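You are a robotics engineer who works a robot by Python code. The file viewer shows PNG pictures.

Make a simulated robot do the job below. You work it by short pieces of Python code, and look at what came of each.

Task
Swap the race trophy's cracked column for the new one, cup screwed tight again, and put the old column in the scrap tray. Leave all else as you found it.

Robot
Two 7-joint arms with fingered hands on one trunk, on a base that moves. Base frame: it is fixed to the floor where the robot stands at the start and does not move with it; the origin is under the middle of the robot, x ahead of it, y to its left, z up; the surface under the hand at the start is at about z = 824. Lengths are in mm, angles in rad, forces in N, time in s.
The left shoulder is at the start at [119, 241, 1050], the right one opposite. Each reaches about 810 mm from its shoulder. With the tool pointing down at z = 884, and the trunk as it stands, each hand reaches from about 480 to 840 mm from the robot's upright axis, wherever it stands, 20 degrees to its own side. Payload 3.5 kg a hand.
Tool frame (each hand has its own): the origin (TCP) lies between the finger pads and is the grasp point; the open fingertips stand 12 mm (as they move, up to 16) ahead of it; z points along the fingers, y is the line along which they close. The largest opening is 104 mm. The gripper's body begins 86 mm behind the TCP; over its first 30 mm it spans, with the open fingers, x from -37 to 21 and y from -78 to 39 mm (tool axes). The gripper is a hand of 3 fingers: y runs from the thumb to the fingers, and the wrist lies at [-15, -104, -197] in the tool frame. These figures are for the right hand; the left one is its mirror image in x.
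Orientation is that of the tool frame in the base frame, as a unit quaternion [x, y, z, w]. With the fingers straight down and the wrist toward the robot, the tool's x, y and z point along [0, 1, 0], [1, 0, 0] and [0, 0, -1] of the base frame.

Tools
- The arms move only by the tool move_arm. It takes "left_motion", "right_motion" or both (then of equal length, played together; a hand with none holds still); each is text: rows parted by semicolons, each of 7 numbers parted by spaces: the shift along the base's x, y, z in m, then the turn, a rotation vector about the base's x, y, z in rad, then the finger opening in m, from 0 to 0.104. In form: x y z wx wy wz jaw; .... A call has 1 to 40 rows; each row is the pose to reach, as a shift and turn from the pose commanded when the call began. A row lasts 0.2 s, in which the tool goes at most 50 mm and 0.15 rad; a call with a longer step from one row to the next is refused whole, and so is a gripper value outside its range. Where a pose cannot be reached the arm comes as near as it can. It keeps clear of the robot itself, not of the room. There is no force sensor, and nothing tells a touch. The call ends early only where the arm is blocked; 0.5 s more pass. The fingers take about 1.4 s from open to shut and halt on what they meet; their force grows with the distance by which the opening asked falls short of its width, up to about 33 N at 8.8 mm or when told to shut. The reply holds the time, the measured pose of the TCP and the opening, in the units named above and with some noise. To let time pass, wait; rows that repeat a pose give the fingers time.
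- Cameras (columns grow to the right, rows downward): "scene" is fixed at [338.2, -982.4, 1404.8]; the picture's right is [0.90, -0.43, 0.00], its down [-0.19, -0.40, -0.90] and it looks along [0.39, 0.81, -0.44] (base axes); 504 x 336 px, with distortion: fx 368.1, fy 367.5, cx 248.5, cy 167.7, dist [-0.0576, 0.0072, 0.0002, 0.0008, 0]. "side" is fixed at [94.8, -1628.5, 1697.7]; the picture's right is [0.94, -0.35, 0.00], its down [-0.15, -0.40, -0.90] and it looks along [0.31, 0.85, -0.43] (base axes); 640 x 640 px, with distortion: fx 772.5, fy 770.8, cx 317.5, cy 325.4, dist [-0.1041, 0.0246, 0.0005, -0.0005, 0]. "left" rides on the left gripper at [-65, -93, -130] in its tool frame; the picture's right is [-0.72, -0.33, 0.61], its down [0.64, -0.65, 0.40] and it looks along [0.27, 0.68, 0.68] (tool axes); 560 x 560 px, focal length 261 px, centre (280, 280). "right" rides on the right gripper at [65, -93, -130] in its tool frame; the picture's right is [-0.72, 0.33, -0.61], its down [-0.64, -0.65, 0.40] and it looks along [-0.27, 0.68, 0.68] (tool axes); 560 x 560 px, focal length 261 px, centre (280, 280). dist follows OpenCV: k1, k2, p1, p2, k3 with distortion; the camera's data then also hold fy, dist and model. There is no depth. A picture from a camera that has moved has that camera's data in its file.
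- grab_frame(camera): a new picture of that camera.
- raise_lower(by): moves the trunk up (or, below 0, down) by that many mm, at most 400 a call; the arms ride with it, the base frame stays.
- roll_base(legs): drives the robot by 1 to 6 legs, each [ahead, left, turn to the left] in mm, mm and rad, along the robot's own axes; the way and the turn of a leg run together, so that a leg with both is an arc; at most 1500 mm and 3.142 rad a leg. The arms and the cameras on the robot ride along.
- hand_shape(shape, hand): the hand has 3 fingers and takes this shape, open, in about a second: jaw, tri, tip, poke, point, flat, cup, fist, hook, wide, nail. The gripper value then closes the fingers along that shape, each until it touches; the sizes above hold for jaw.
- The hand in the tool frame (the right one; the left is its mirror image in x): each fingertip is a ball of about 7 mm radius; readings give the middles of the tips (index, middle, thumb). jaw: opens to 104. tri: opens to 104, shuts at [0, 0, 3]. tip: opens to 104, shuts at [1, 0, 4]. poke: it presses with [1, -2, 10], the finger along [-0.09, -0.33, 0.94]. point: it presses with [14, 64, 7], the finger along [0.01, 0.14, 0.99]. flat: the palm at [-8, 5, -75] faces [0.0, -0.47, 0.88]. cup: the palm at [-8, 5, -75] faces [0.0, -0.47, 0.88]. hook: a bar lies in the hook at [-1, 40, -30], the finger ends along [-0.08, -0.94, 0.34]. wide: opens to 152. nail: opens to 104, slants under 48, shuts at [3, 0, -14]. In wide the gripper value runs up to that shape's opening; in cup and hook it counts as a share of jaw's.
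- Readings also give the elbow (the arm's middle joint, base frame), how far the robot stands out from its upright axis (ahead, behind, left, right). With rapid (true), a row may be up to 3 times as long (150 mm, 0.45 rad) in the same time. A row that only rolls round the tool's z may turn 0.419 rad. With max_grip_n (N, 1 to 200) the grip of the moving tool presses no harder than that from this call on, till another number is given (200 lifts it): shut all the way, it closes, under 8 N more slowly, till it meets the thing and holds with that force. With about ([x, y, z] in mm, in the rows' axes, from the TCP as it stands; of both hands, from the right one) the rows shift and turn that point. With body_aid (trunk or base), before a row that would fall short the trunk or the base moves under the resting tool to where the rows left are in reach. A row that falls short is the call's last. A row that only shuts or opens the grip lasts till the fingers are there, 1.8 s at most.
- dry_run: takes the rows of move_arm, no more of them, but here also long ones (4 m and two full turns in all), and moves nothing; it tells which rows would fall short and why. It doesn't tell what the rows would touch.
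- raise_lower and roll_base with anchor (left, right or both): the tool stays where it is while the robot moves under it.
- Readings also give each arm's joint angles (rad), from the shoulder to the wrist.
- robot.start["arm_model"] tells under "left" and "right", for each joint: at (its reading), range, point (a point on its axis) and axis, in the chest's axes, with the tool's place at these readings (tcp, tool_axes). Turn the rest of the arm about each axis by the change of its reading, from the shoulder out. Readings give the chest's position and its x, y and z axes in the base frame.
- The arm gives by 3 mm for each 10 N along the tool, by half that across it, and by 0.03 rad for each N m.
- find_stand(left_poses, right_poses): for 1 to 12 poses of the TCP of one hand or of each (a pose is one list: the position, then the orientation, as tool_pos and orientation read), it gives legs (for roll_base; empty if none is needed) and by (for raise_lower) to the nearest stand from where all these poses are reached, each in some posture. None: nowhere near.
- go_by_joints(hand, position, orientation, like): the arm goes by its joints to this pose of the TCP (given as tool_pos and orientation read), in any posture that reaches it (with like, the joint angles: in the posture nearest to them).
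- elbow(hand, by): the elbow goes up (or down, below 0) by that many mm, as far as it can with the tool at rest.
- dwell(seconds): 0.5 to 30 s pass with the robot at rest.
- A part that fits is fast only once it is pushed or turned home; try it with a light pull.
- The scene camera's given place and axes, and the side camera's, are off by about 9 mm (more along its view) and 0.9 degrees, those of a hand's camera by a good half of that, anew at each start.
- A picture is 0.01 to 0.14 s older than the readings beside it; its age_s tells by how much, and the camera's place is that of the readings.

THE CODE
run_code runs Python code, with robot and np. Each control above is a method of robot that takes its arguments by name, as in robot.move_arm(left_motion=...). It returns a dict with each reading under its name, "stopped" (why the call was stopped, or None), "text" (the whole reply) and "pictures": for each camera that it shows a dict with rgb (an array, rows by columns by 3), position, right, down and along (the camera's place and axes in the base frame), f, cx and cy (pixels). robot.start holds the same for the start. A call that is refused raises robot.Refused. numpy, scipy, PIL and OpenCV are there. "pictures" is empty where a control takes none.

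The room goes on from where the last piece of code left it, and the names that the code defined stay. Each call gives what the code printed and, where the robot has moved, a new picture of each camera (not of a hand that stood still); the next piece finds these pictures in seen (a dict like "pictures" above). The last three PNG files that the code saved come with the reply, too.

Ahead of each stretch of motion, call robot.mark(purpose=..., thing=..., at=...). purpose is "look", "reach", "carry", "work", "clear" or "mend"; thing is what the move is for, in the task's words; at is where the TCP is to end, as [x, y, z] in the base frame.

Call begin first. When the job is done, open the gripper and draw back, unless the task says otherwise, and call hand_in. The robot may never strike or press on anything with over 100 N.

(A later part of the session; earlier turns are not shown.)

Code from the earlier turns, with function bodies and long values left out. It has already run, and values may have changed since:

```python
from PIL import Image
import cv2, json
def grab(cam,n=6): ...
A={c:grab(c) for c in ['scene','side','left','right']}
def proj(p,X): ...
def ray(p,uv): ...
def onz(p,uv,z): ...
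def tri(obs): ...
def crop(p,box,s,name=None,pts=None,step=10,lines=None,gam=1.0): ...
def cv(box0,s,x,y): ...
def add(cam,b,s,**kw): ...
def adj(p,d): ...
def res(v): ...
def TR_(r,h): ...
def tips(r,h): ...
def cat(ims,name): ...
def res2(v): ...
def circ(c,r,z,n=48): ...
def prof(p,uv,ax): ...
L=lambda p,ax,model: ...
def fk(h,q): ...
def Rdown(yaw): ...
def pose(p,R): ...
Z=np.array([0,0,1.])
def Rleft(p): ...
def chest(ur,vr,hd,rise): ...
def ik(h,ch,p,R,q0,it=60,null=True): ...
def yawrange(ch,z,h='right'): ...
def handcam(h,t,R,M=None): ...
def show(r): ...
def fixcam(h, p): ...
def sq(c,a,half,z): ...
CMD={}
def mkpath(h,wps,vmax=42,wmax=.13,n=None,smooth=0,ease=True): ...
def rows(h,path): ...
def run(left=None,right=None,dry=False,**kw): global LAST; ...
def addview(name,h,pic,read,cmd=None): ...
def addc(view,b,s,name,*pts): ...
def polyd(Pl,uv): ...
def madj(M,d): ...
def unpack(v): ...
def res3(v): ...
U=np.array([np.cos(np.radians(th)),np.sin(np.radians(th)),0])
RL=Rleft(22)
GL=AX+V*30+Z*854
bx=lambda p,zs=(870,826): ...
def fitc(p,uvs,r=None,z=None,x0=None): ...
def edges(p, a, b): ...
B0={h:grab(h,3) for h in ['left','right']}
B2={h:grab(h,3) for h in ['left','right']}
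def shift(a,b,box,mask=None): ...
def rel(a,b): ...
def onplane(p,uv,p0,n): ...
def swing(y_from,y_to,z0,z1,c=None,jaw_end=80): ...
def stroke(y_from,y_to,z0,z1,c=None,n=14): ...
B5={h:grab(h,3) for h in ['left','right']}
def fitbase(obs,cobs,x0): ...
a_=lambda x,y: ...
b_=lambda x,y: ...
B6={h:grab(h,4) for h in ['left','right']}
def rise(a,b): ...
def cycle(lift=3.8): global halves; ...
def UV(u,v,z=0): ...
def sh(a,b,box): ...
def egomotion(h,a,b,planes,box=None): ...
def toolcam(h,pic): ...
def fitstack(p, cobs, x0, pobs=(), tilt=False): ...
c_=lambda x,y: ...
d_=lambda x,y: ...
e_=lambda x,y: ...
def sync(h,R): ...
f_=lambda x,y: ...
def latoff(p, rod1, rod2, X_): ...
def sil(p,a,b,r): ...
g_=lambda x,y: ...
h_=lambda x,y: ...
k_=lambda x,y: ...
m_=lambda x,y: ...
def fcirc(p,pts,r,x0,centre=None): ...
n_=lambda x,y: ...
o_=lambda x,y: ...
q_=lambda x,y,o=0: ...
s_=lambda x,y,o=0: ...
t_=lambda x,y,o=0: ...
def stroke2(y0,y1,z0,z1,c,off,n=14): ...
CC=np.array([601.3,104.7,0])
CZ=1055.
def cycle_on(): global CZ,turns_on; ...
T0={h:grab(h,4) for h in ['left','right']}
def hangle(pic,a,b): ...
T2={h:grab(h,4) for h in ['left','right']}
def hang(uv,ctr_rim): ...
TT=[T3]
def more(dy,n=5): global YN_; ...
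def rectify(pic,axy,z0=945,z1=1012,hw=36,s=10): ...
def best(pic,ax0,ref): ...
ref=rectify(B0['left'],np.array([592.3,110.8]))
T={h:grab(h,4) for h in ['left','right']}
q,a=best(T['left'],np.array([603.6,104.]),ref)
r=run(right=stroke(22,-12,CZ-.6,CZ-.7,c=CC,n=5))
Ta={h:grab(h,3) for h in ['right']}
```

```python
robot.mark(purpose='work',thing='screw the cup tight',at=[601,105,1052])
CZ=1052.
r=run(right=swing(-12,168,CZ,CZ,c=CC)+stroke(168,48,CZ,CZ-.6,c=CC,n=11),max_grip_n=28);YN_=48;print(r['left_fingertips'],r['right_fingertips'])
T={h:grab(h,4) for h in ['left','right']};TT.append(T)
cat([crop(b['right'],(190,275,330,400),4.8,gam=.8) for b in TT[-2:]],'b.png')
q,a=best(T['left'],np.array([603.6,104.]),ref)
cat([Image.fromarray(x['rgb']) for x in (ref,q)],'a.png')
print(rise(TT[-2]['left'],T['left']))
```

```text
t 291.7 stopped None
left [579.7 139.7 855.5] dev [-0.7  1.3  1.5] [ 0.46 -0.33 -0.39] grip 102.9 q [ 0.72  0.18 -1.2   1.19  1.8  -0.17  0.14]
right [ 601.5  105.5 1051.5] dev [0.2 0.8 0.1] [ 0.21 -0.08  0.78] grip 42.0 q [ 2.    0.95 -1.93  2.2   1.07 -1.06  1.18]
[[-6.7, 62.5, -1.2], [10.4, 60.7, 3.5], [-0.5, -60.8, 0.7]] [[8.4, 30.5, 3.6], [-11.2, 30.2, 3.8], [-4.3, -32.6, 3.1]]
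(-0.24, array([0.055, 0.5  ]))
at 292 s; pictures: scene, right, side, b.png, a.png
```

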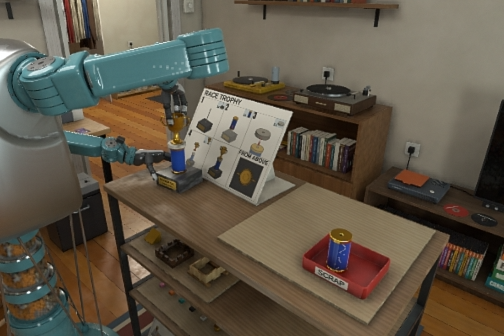

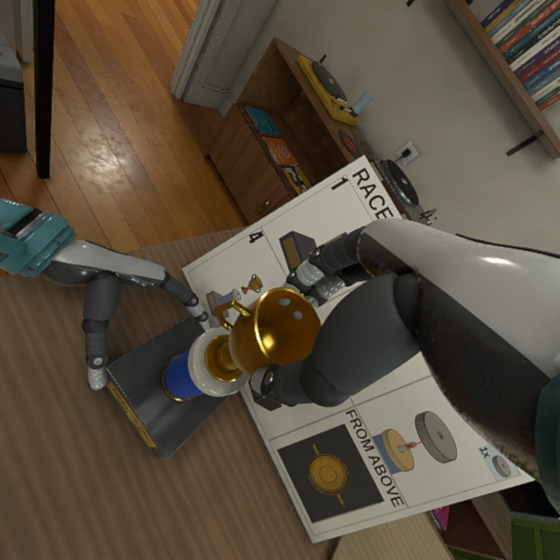

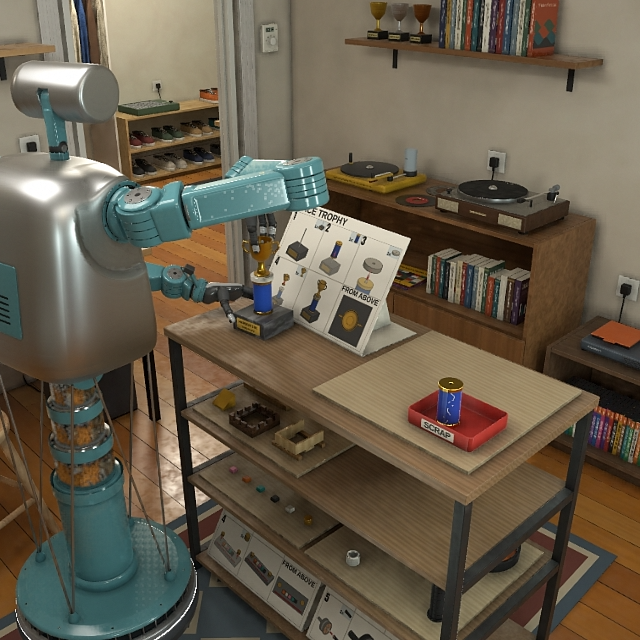

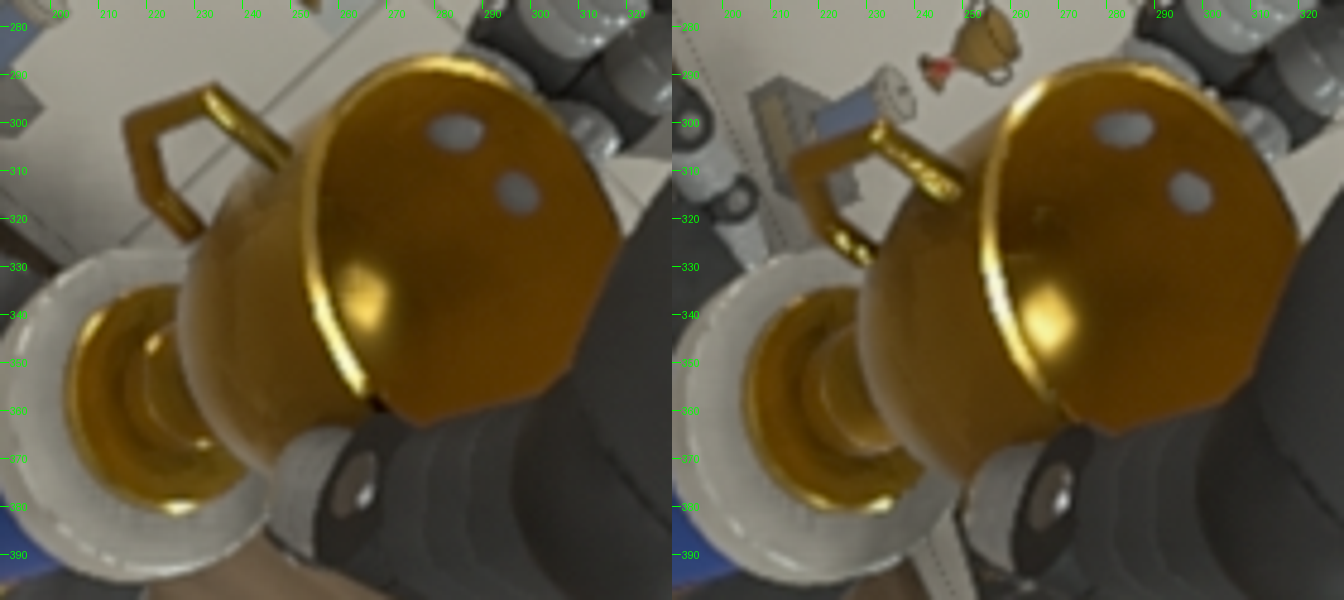

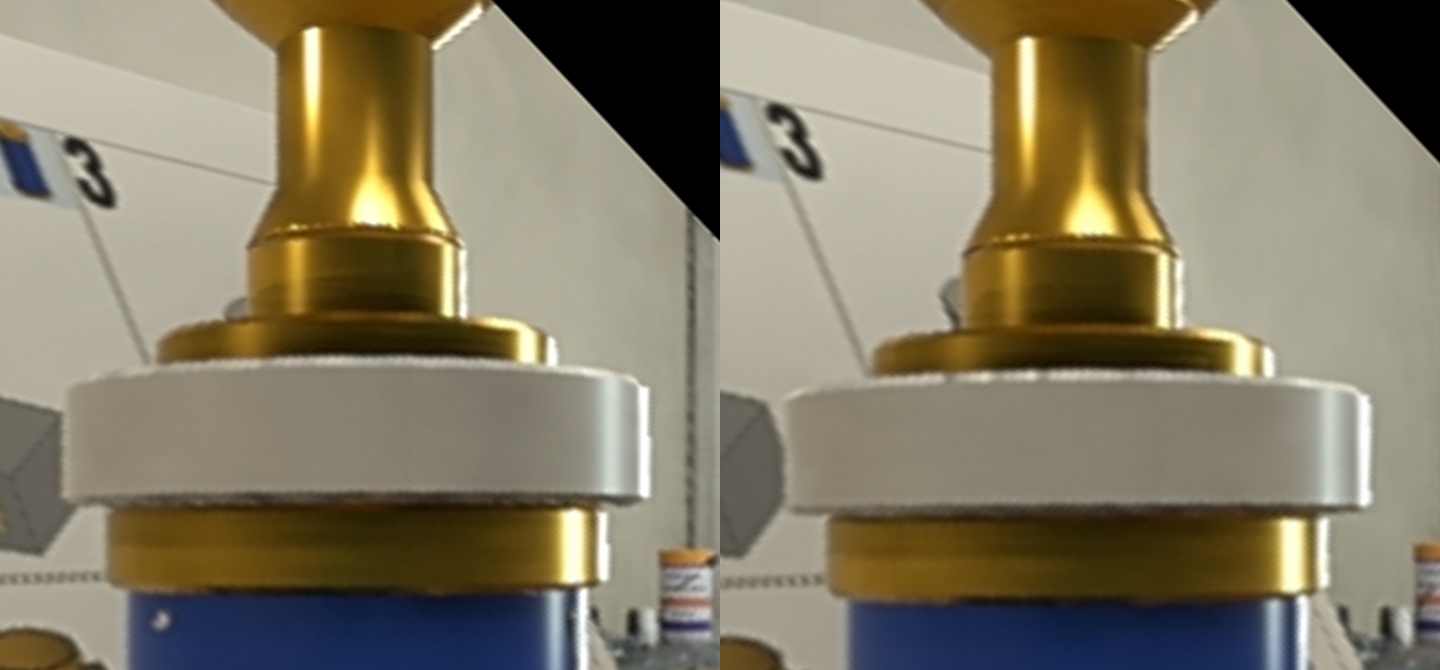

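```python
robot.mark(purpose='work',thing='screw the cup tight',at=[601,105,1052])
pa=stroke(48,36,CZ-.6,CZ-.6,c=CC,n=5)
r=run(right=pa,max_grip_n=200);YN_=36;print(r['left_fingertips'],r['right_fingertips'])
T={h:grab(h,4) for h in ['left','right']};TT.append(T)
cat([crop(b['right'],(190,275,330,400),4.8,gam=.8) for b in TT[-2:]],'b.png')
print('base',sh(TT[-2]['left'],T['left'],(380,340,440,390)),'board',sh(TT[-2]['left'],T['left'],(300,20,400,120)))
print(hang(cv((190,275),4.8,878-672,122),(-2.2,-.5)))
```

```text
t 293.1 stopped None
left [579.7 139.7 855.5] dev [-0.7  1.3  1.5] [ 0.46 -0.33 -0.39] grip 102.9 q [ 0.72  0.18 -1.2   1.19  1.8  -0.17  0.14]
right [ 601.7  105.  1051.5] dev [0.4 0.3 0.1] [-0.   -0.26  1.18] grip 40.3 q [ 2.01  0.88 -1.94  2.22  1.03 -1.21  1.43]
[[-6.7, 62.5, -1.2], [10.4, 60.7, 3.5], [-0.5, -60.8, 0.7]] [[6.3, 30.2, 3.9], [-11.2, 30.2, 3.8], [-1.9, -32.7, 2.5]]
base [ 0.05 -0.02  0.97] board [-0.05 -0.12  1.  ]
(np.float64(101.5), array([40.4, -9.2, -8.2]))
at 293 s; pictures: scene, right, side, b.png
```

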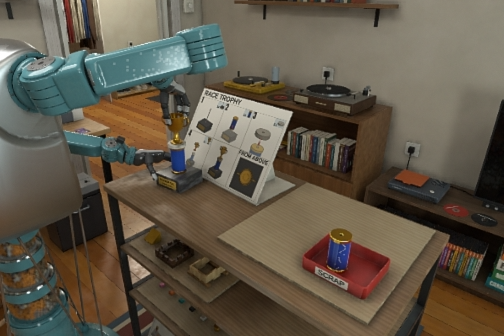

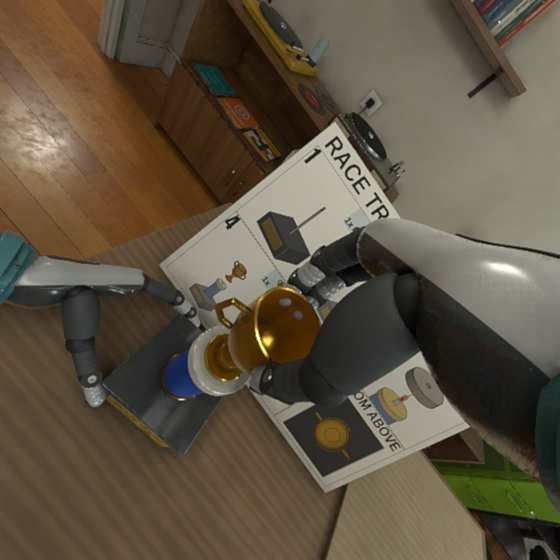

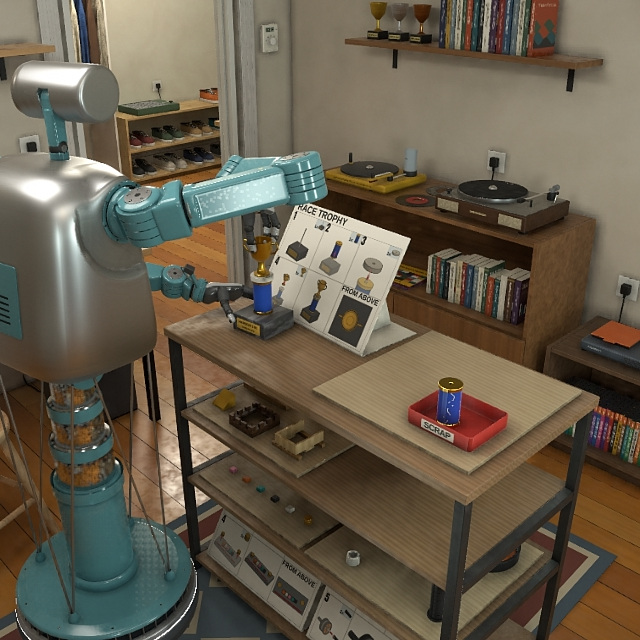

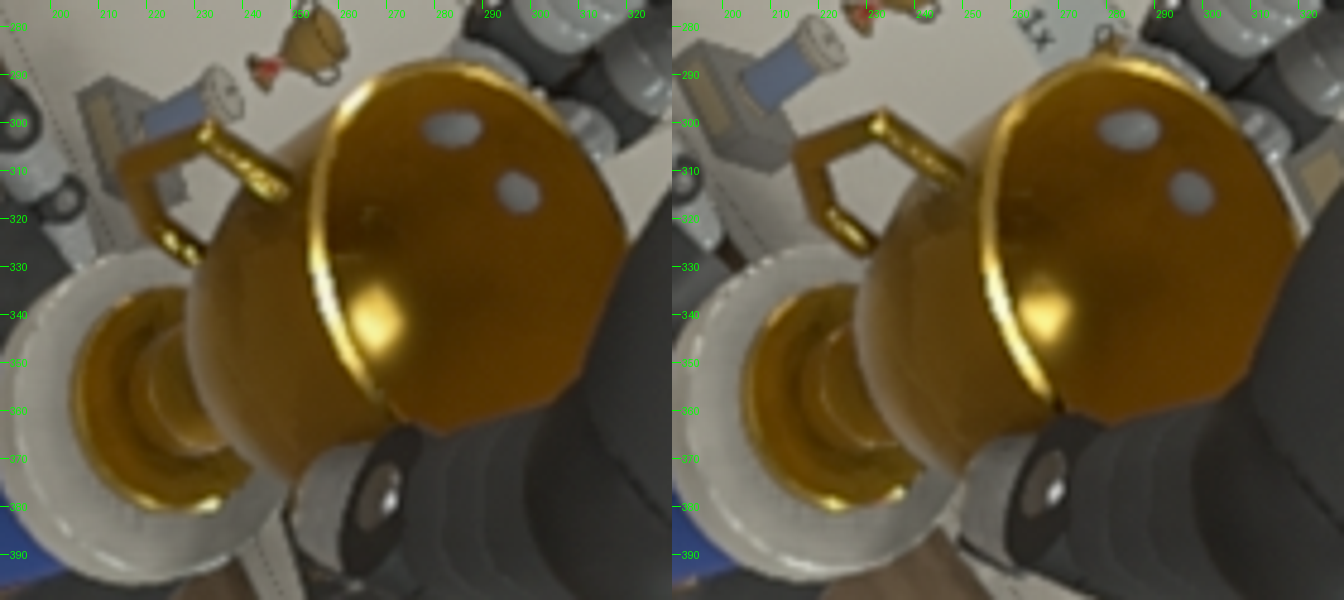

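```python
more(14)
```

```text
t 294.3 stopped None
left [579.8 139.7 855.6] dev [-0.6  1.3  1.6] [ 0.39 -0.56 -0.54] grip 102.9 q [ 0.72  0.18 -1.2   1.19  1.8  -0.17  0.14]
right [ 600.8  106.9 1051.2] dev [-0.5  2.2 -0.2] [ 0.19 -0.54  1.57] grip 40.3 q [ 1.99  0.8  -1.91  2.21  1.02 -1.39  1.7 ]
22 [[-6.7, 62.5, -1.2], [10.4, 60.7, 3.5], [-0.5, -60.8, 0.7]] [[4.6, 30.7, 4.4], [-11.2, 30.2, 3.8], [1.9, -33.1, 3.3]]
(-0.01, array([-0.065,  0.165]))
base [0.15 0.11 0.95] board [-0.36 -0.34  0.99]
at 294 s; pictures: scene, right, side, b.png
```

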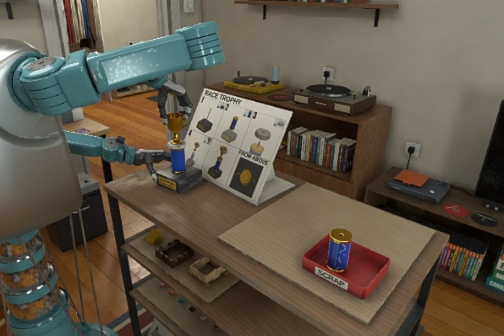

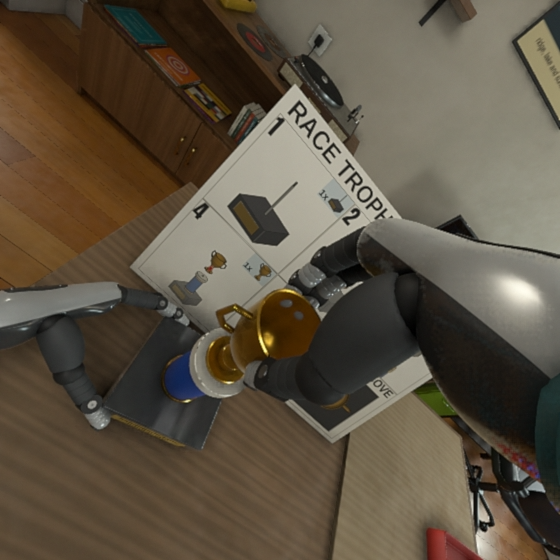

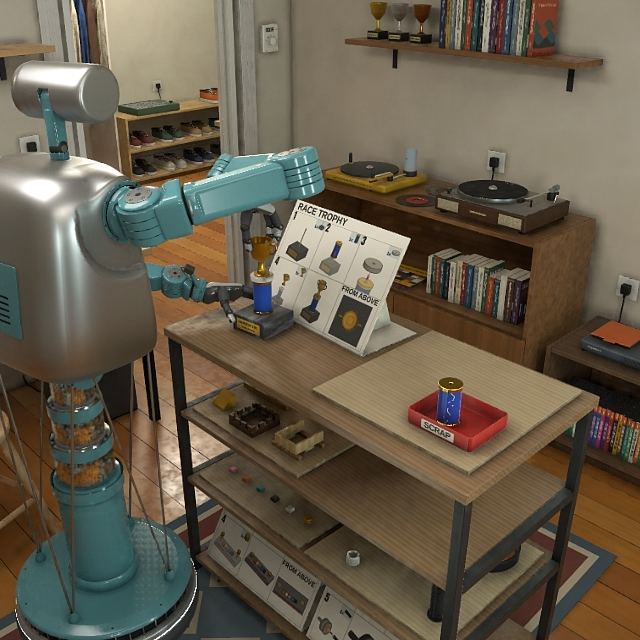

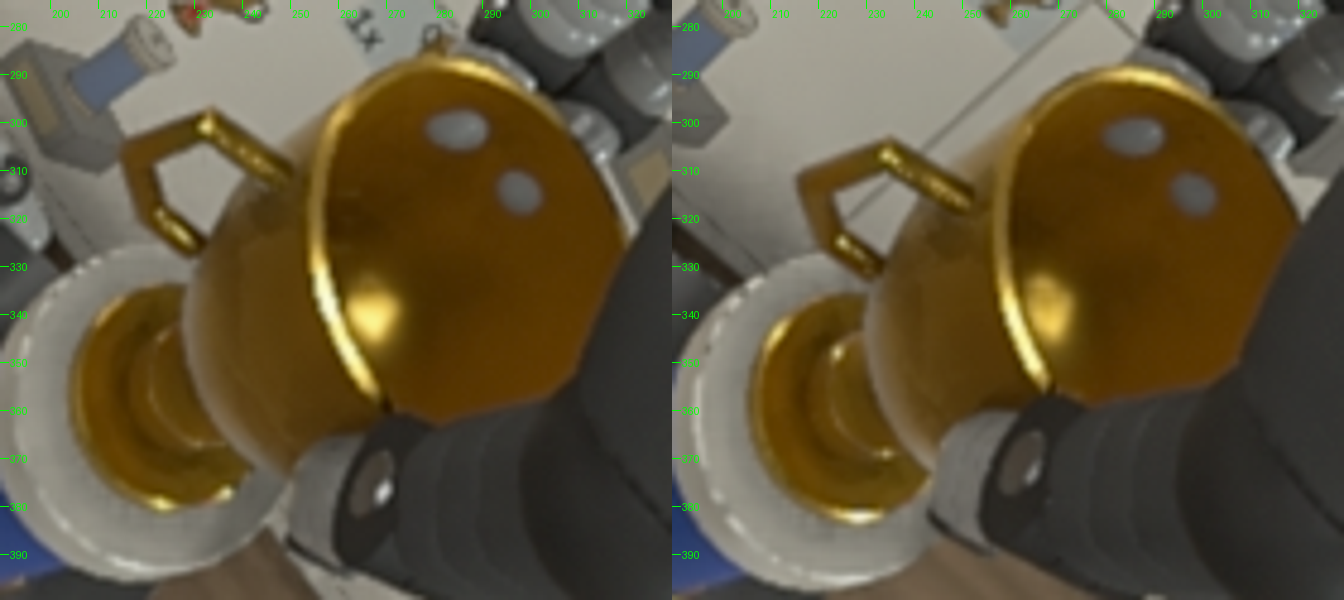

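```python
print(hang(cv((190,275),4.8,886-672,141),(-3.2,-1.)))
more(14)
```

```text
(np.float64(104.7), array([ 38.9, -12.1, -10.4]))
t 295.5 stopped None
left [579.9 139.9 857. ] dev [-0.5  1.5  3. ] [ 0.33 -0.36 -0.98] grip 102.9 q [ 0.72  0.18 -1.2   1.19  1.8  -0.18  0.14]
right [ 601.1  107.4 1051.3] dev [-0.2  2.7 -0.1] [ 0.36 -0.46  2.07] grip 40.4 q [ 1.99  0.7  -1.91  2.17  1.08 -1.54  1.93]
8 [[-6.7, 62.5, -1.2], [10.4, 60.7, 3.5], [0.3, -61.4, 0.6]] [[7.5, 29.3, 4.1], [-11.0, 31.1, 4.0], [-1.3, -32.4, 3.2]]
(0.01, array([-0.31,  0.56]))
base [-1.24  0.88  0.91] board [-1.36 -1.69  0.99]
at 296 s; pictures: scene, right, side, b.png
```

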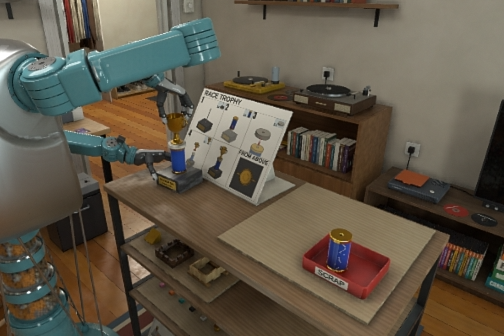

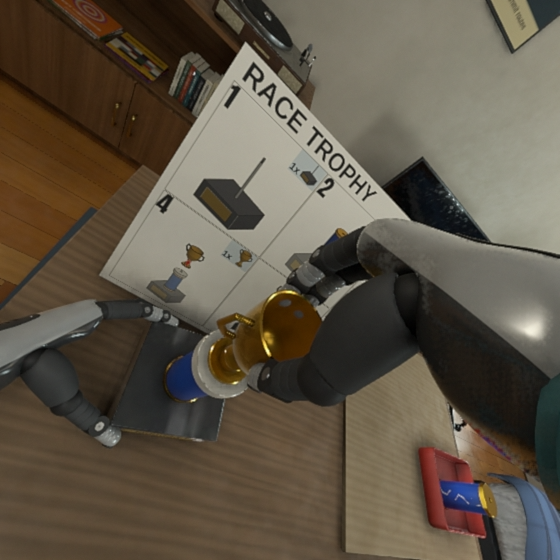

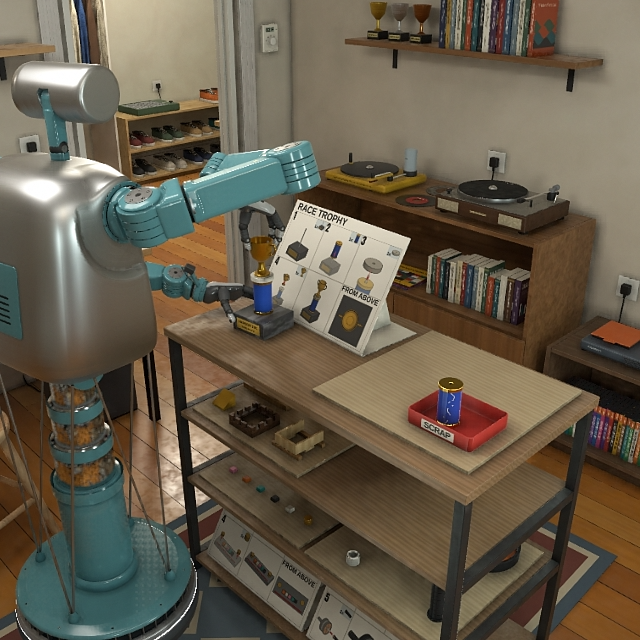

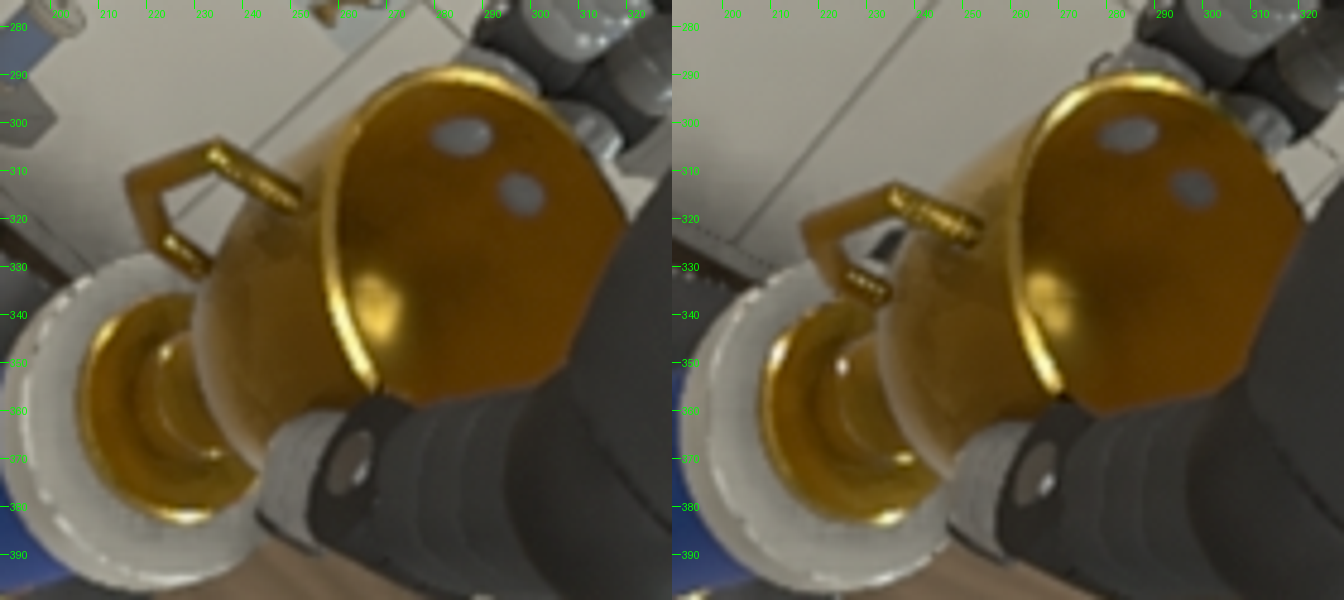

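```python
T=TT[-1];tc=toolcam('right',T['right'])
u_=lambda x,y:cv((190,275),4.8,x-672,y)
xr,f=fitstack(tc,[(29,0,u_(*x)) for x in [(1008,250),(1035,125),(1125,70),(1220,108),(1290,195),(1040,375)]],[-4,0,-10]);print(xr,f)
print('handle now',hang(u_(894,183),xr[:2]))
tc0=toolcam('right',B0['right'])
v_=lambda x,y:cv((160,260),3,x,y)
x0,f=fitstack(tc0,[(29,0,v_(*x)) for x in [(276,190),(292,125),(360,86),(425,115),(470,190),(308,292)]],[0,0,-9]);print(x0,f)
print('handle start',hang(v_(203,198),x0[:2]))
cat([crop(b['right'],(90,300,260,460),4,gam=.7) for b in (B0,T)],'a.png')
```

```text
[-6.136  3.887 -8.201] [-0.5 -0.3  0.6  0.  -0.4  0.5]
handle now (np.float64(112.4), array([ 34.1, -12.7,  -5.6]))
[-2.211  2.592 -6.35 ] [-0.2 -0.3  0.2  0.6 -0.6  0.3]
handle start (np.float64(123.8), array([ 33.9, -21.6,  -3.8]))
at 296 s; pictures: a.png
```

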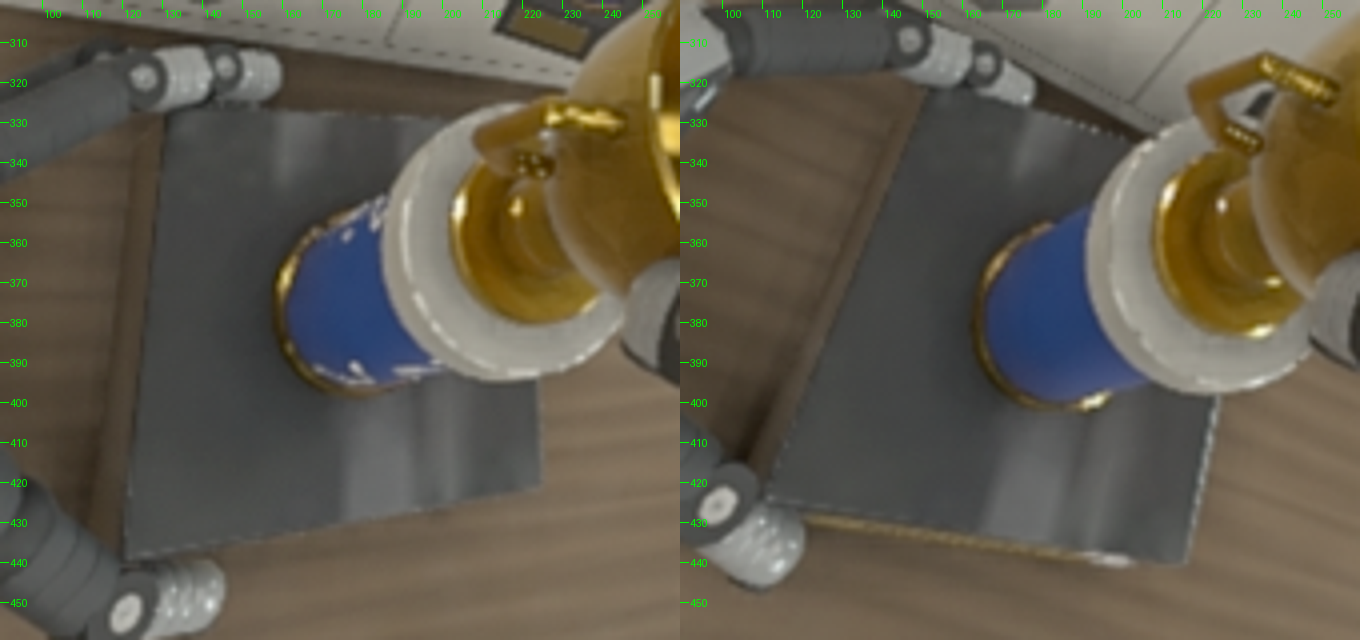

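```python
def edgeang(tc,a,b,z):
    A_,B_=onz(tc,a,z),onz(tc,b,z);d=A_-B_;return np.degrees(np.arctan2(d[0],d[1])).round(1),np.linalg.norm(d).round(1)
w_=lambda x,y,o=0:cv((90,300),4,x-o,y)
print('start front edge',edgeang(tc0,w_(123,558),w_(544,487),182),'left edge',edgeang(tc0,w_(165,108),w_(123,558),182))
print('now front edge',edgeang(tc,w_(762,498,680),w_(1188,560,680),179),'left edge',edgeang(tc,w_(925,85,680),w_(762,498,680),179))
```

```text
start front edge (np.float64(124.2), np.float64(107.7)) left edge (np.float64(35.4), np.float64(106.6))
now front edge (np.float64(108.2), np.float64(108.8)) left edge (np.float64(19.1), np.float64(103.6))
at 296 s; pictures: none, as the robot has not moved
```

```python
p0=CMD['right'][0].copy()
robot.mark(purpose='clear',thing='race trophy',at=[520,-60,1150])
r=run(right=[(p0,Rdown(10),0),(p0,Rdown(10),90)])
r=run(left=[(GL,RL,128)])
print(r['left_fingertips'])
pl=mkpath('left',[(GL-RL[:,2]*85,RL,128),(GL-RL[:,2]*150+Z*60-U*30,RL,128)],smooth=1.,vmax=26,n=11)
pr=mkpath('right',[(p0+Z*70,Rdown(10),90),(np.array([545,-60,1150.]),Rdown(25),90)],smooth=1.,vmax=30,n=11)
d=run(pl,pr,dry=True)
if 'fall short' not in d['text']:
    r=run(pl,pr)
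    F={h:grab(h,6) for h in ['left','right','side','scene']}
    cat([crop(x,(215,215,315,350),6.5) for x in (A['side'],F['side'])],'a.png')
    cat([crop(x,(250,180,530,490),2.4,step=20) for x in (A['side'],F['side'])],'b.png')
```

```text
t 297.2 stopped None
left [579.6 139.6 857.1] dev [-0.8  1.2  3.1] [ 0.41 -0.42 -0.93] grip 102.4 q [ 0.72  0.18 -1.2   1.19  1.8  -0.18  0.13]
right [ 602.1  105.3 1050.3] dev [ 0.8  0.6 -1.1] [-0.31 -0.19 -0.02] grip 90.4 q [ 1.99  0.71 -1.91  2.16  1.09 -1.54  1.92]
t 298.8 stopped None
left [580.8 138.3 854.1] dev [ 0.4 -0.1  0.1] [-0.11  0.19 -0.02] grip 134.0 q [ 0.73  0.18 -1.23  1.19  1.79 -0.16  0.17]
right [ 602.1  105.2 1050.4] dev [ 0.8  0.5 -1. ] [-0.31 -0.19 -0.02] grip 90.4 q [ 1.99  0.71 -1.91  2.16  1.09 -1.54  1.92]
[[-5.8, 74.5, -7.0], [10.4, 70.9, -3.9], [-0.7, -71.7, -4.6]]
right hand would fall short: row 9, 10, 11 (row 9: joint 4 at its end (1 is at the shoulder); short by 29.0 mm and 0.035 rad; the last pose is in reach with the trunk moved by -100.0 mm; with body_aid the robot looks for a place from which the rows are in reach)
left fingertips at the last pose, as now bent (base frame): [[566.0, 289.0, 978.0], [561.0, 290.0, 962.0], [431.0, 231.0, 972.0]]
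right fingertips at the last pose, as now bent (base frame): [[590.0, -32.0, 1146.0], [597.0, -48.0, 1146.0], [497.0, -82.0, 1147.0]]
at 299 s; pictures: scene, right, left, side
```

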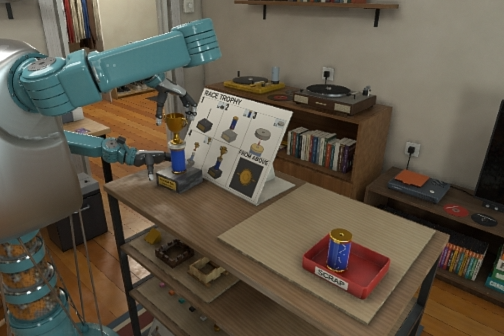

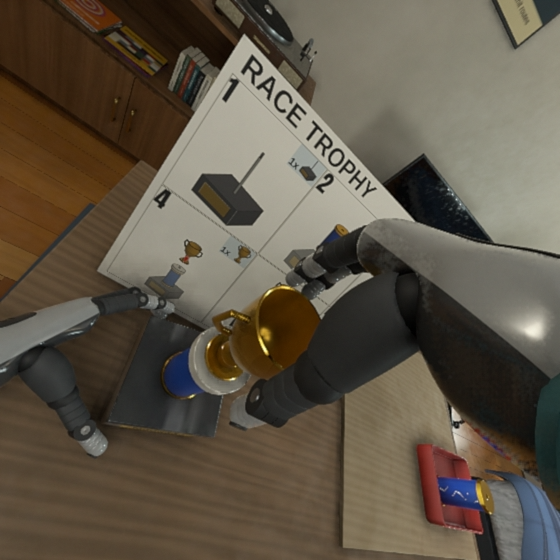

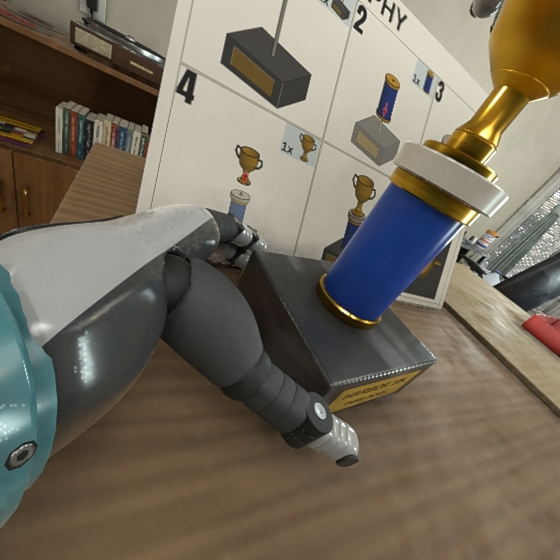

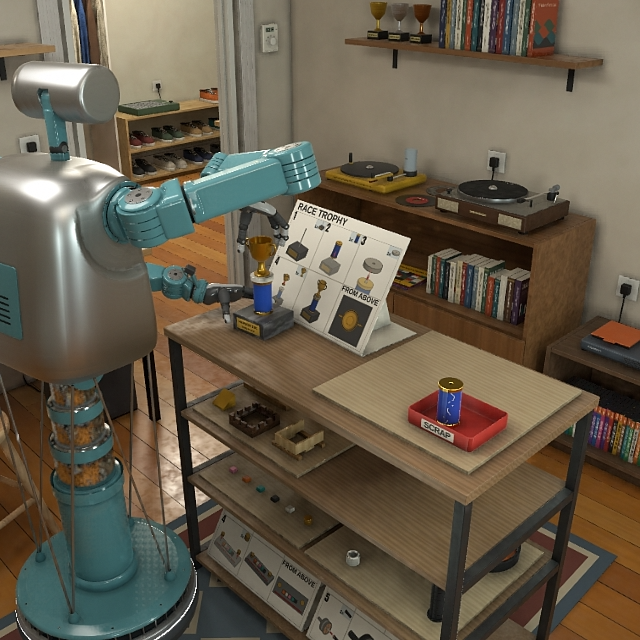

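```python
robot.mark(purpose='clear',thing='race trophy',at=[650,-60,1170])
pr=mkpath('right',[(p0+Z*70,Rdown(10),90),(np.array([650,-60,1170.]),Rdown(30),90)],smooth=1.,vmax=30,n=11)
d=run(pl,pr,dry=True)
if 'fall short' not in d['text']:
    r=run(pl,pr)
    F={h:grab(h,6) for h in ['left','right','side','scene']}
    cat([crop(x,(215,215,315,350),6.5) for x in (A['side'],F['side'])],'a.png')
    cat([crop(x,(250,180,530,490),2.4,step=20) for x in (A['side'],F['side'])],'b.png')
    print('board',sh(A['side'],F['side'],(325,240,400,345)),'tray',sh(A['side'],F['side'],(405,420,470,455)))
```

```text
every row is in reach
left fingertips at the last pose, as now bent (base frame): [[566.0, 289.0, 978.0], [561.0, 290.0, 962.0], [431.0, 231.0, 972.0]]
right fingertips at the last pose, as now bent (base frame): [[692.0, -29.0, 1166.0], [701.0, -43.0, 1166.0], [604.0, -86.0, 1167.0]]
t 301.6 stopped None
left [499.1 256.7 967.9] dev [ 0.2  1.8 -2.3] [-0.11  0.19 -0.02] grip 129.8 q [ 1.13  0.75 -1.57  1.77  1.68 -0.04  0.75]
right [ 649.6  -60.2 1170.6] dev [-0.4 -0.2  0.6] [-0.1   0.06 -0.  ] grip 90.4 q [ 2.26  1.43 -1.71  2.24  1.41 -1.47  0.9 ]
board [0.01 0.01 0.99] tray [0.04 0.01 0.92]
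at 302 s; pictures: scene, right, left, side, a.png, b.png
```

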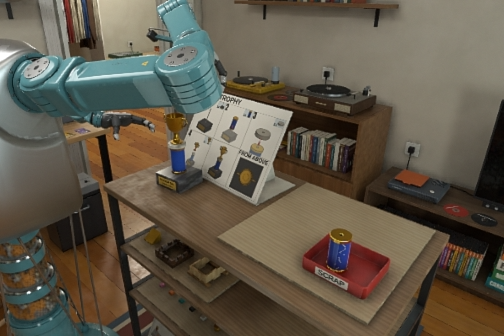

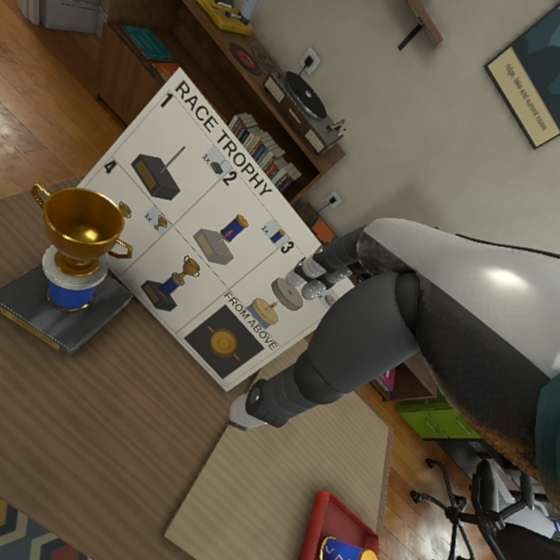

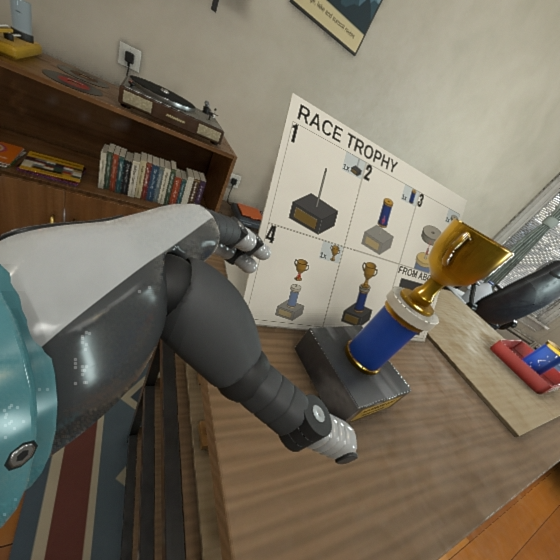

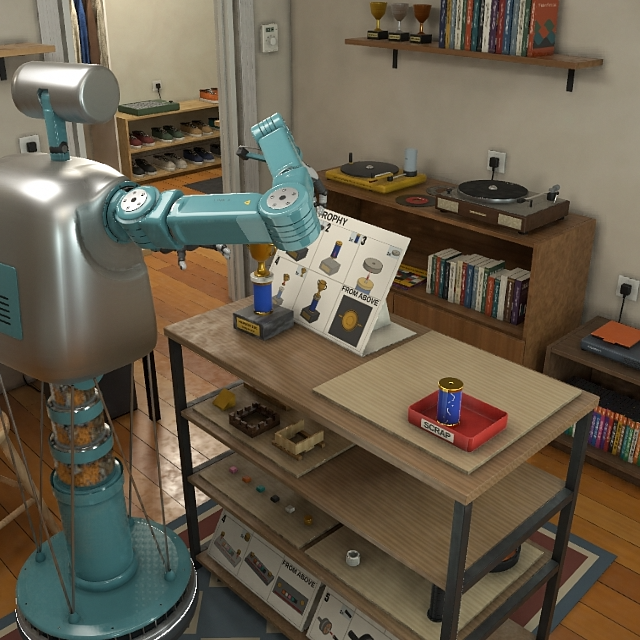

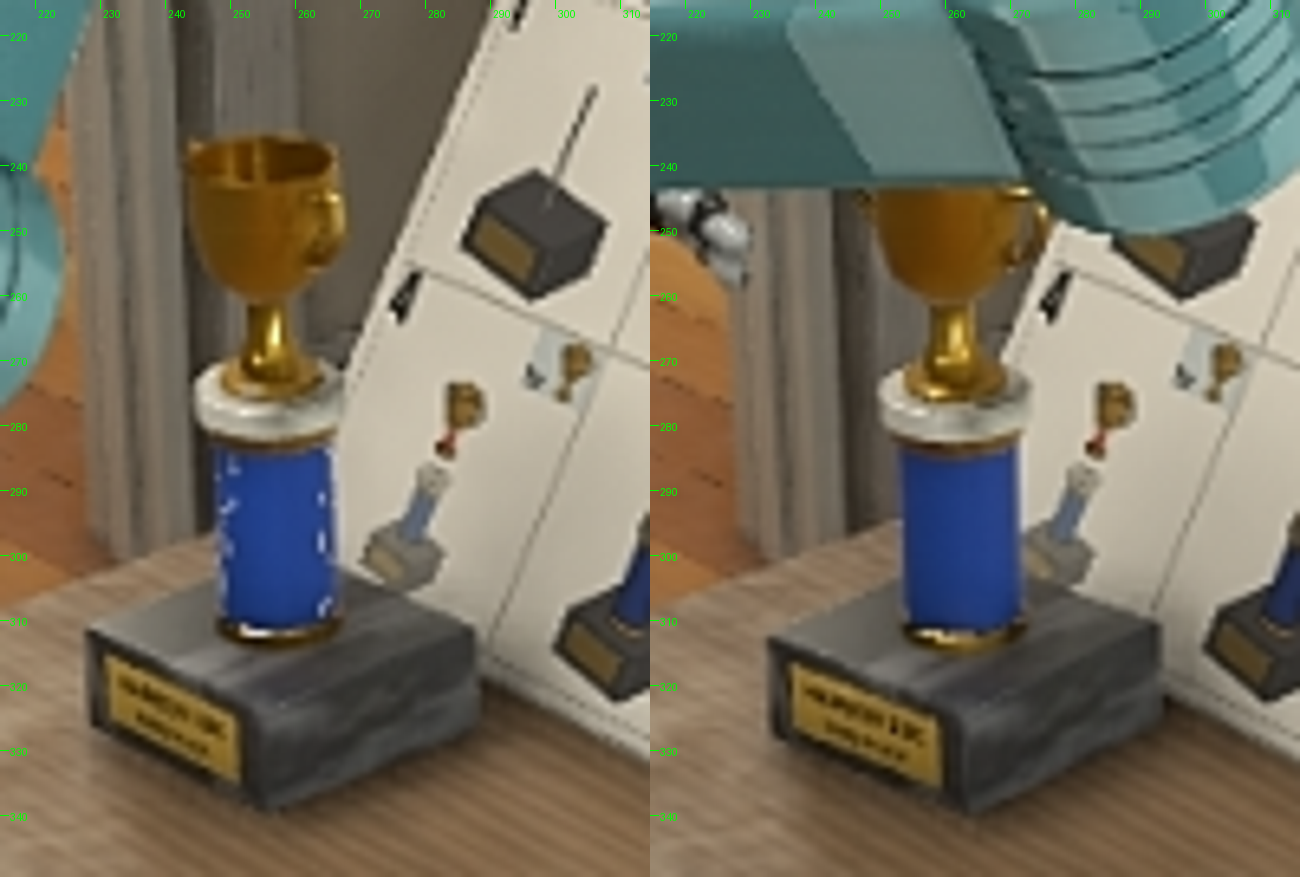

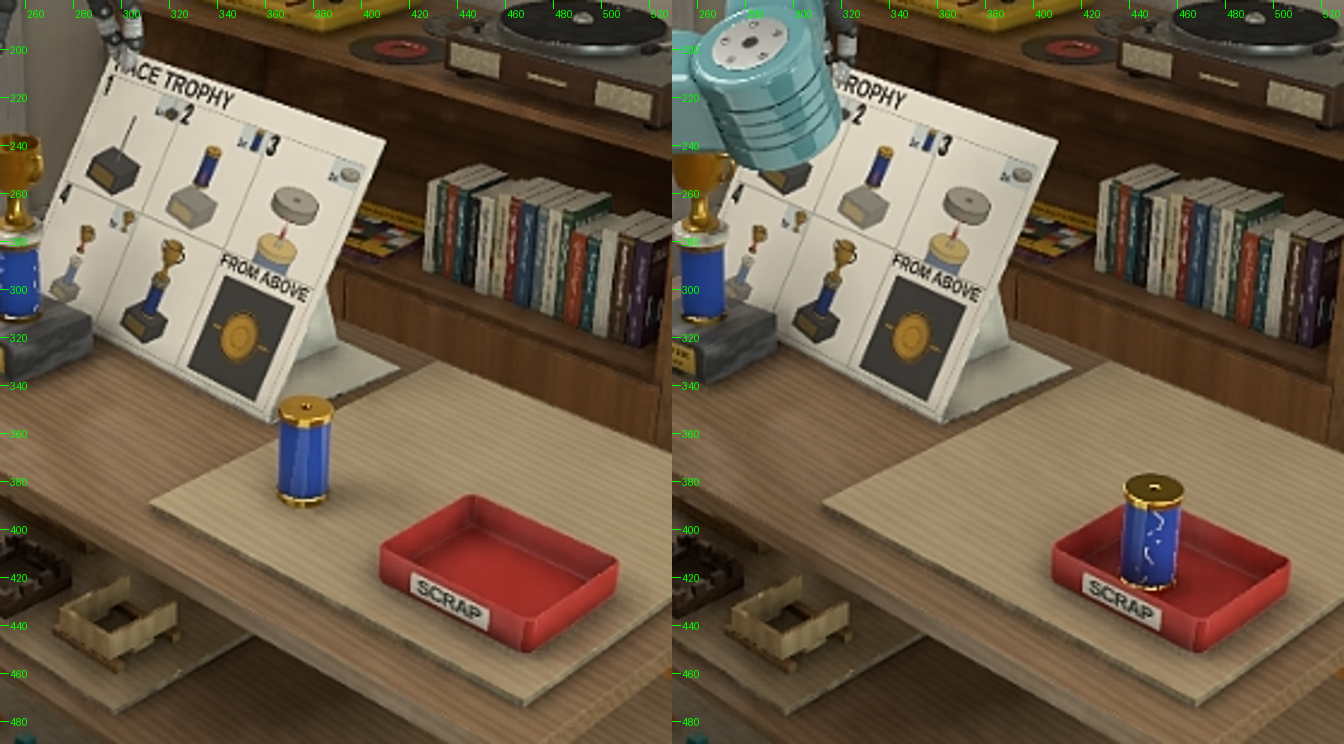

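```python
p=fixcam('right',F['right'])
def handle(ang): 
    d=np.array([np.cos(np.radians(ang)),np.sin(np.radians(ang)),0]);c=np.array([602.5,103.5,0])
    return [c+s*43.5*d+Z*1059 for s in (1,-1)]
crop(p,(0,170,150,365),6,'a.png',lines=[proj(p,sq(np.array([602.5,103.5]),np.radians(26.5),53.7,872))],gam=.8)
crop(F['left'],(330,200,530,400),5,'b.png')
```

```text
at 302 s; pictures: a.png, b.png
```

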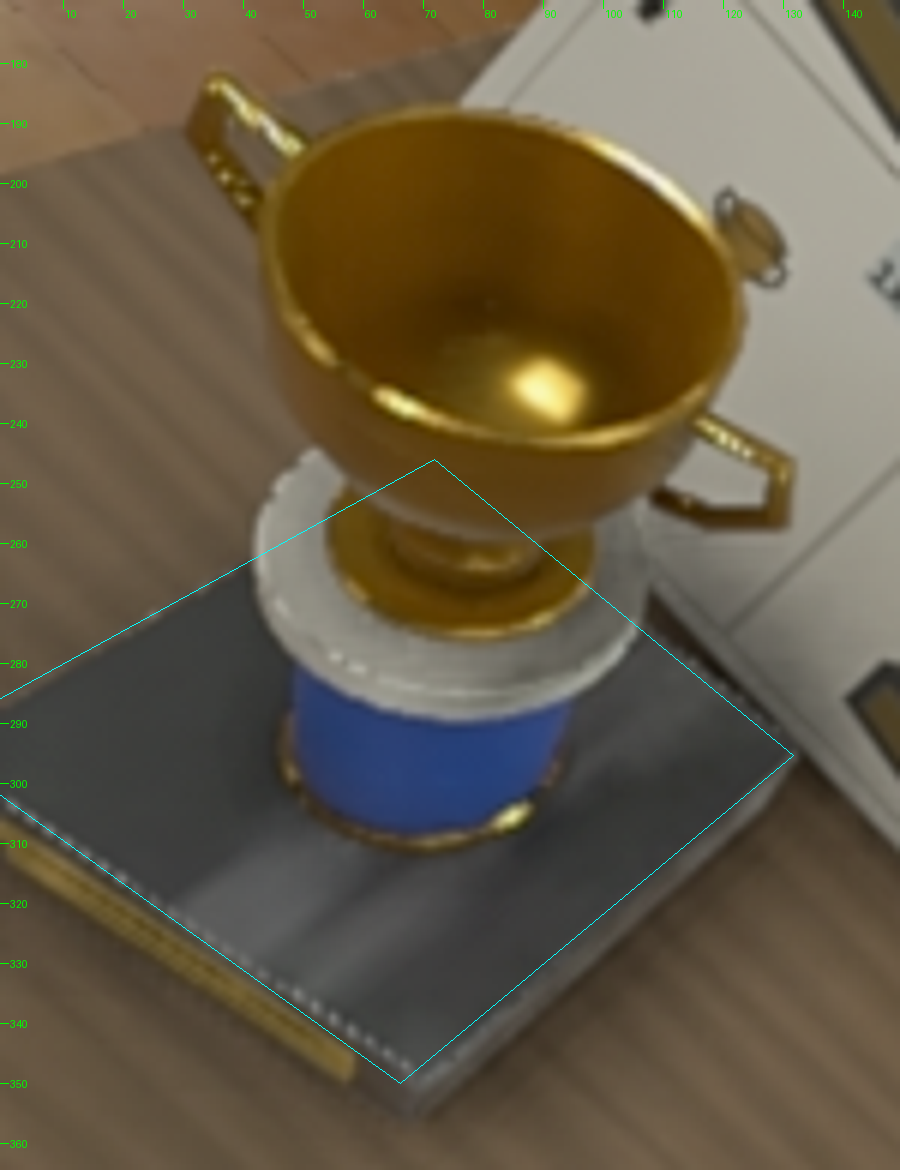

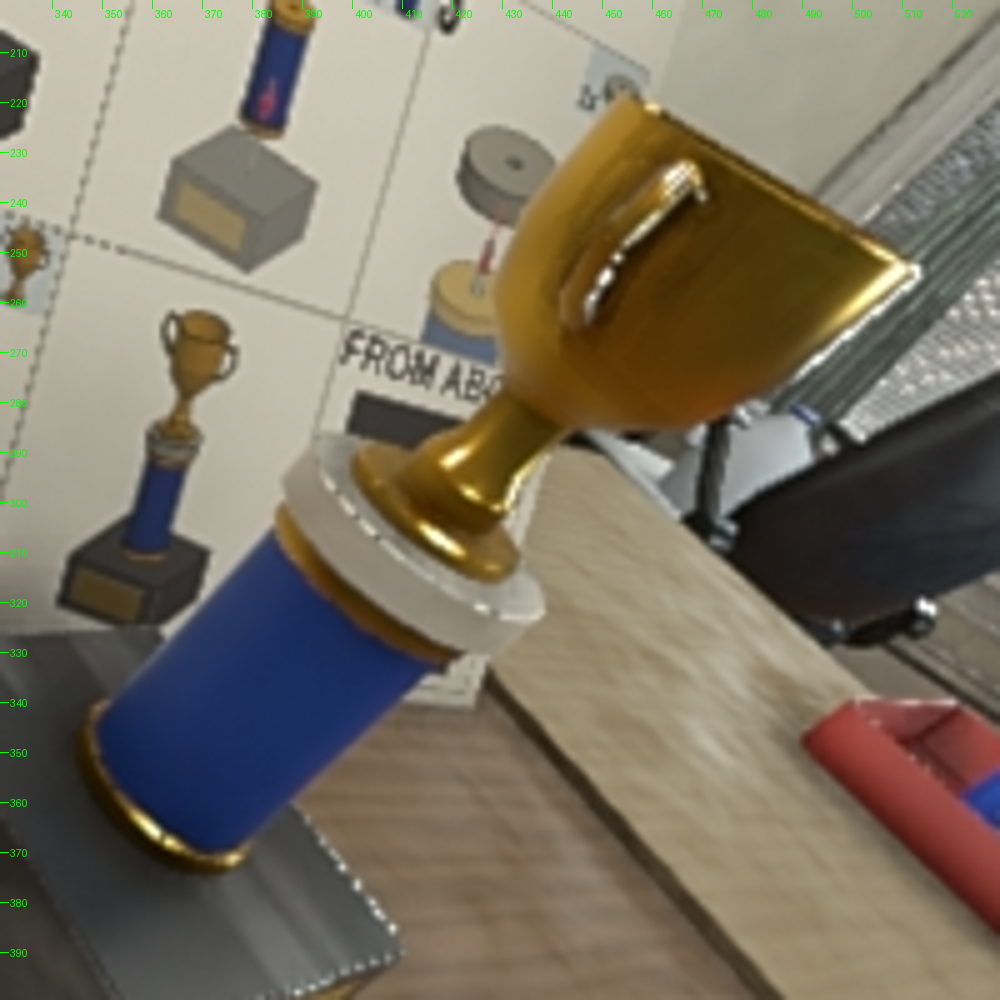

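```python
y_=lambda x,y:cv((0,170),6,x,y)
def ang(a,b,z):
    A_,B_=onz(p,y_(*a),z),onz(p,y_(*b),z);d=A_-B_;return np.degrees(np.arctan2(d[1],d[0])).round(1),np.linalg.norm(d).round(1),((A_+B_)/2).round(1)
print('handles',ang((218,82),(782,468),1059));print('front edge',ang((0,790),(412,1072),872));print('right edge',ang((797,748),(412,1075),872))
```

```text
handles (np.float64(124.8), np.float64(85.0), array([ 603.7,  103.6, 1059. ]))
front edge (np.float64(117.8), np.float64(91.9), array([559.4,  73.6, 872. ]))
right edge (np.float64(27.0), np.float64(107.1), array([628.3,  56.7, 872. ]))
at 302 s; pictures: none, as the robot has not moved
```

Request:
hand_in()

```text
Handed in.
```

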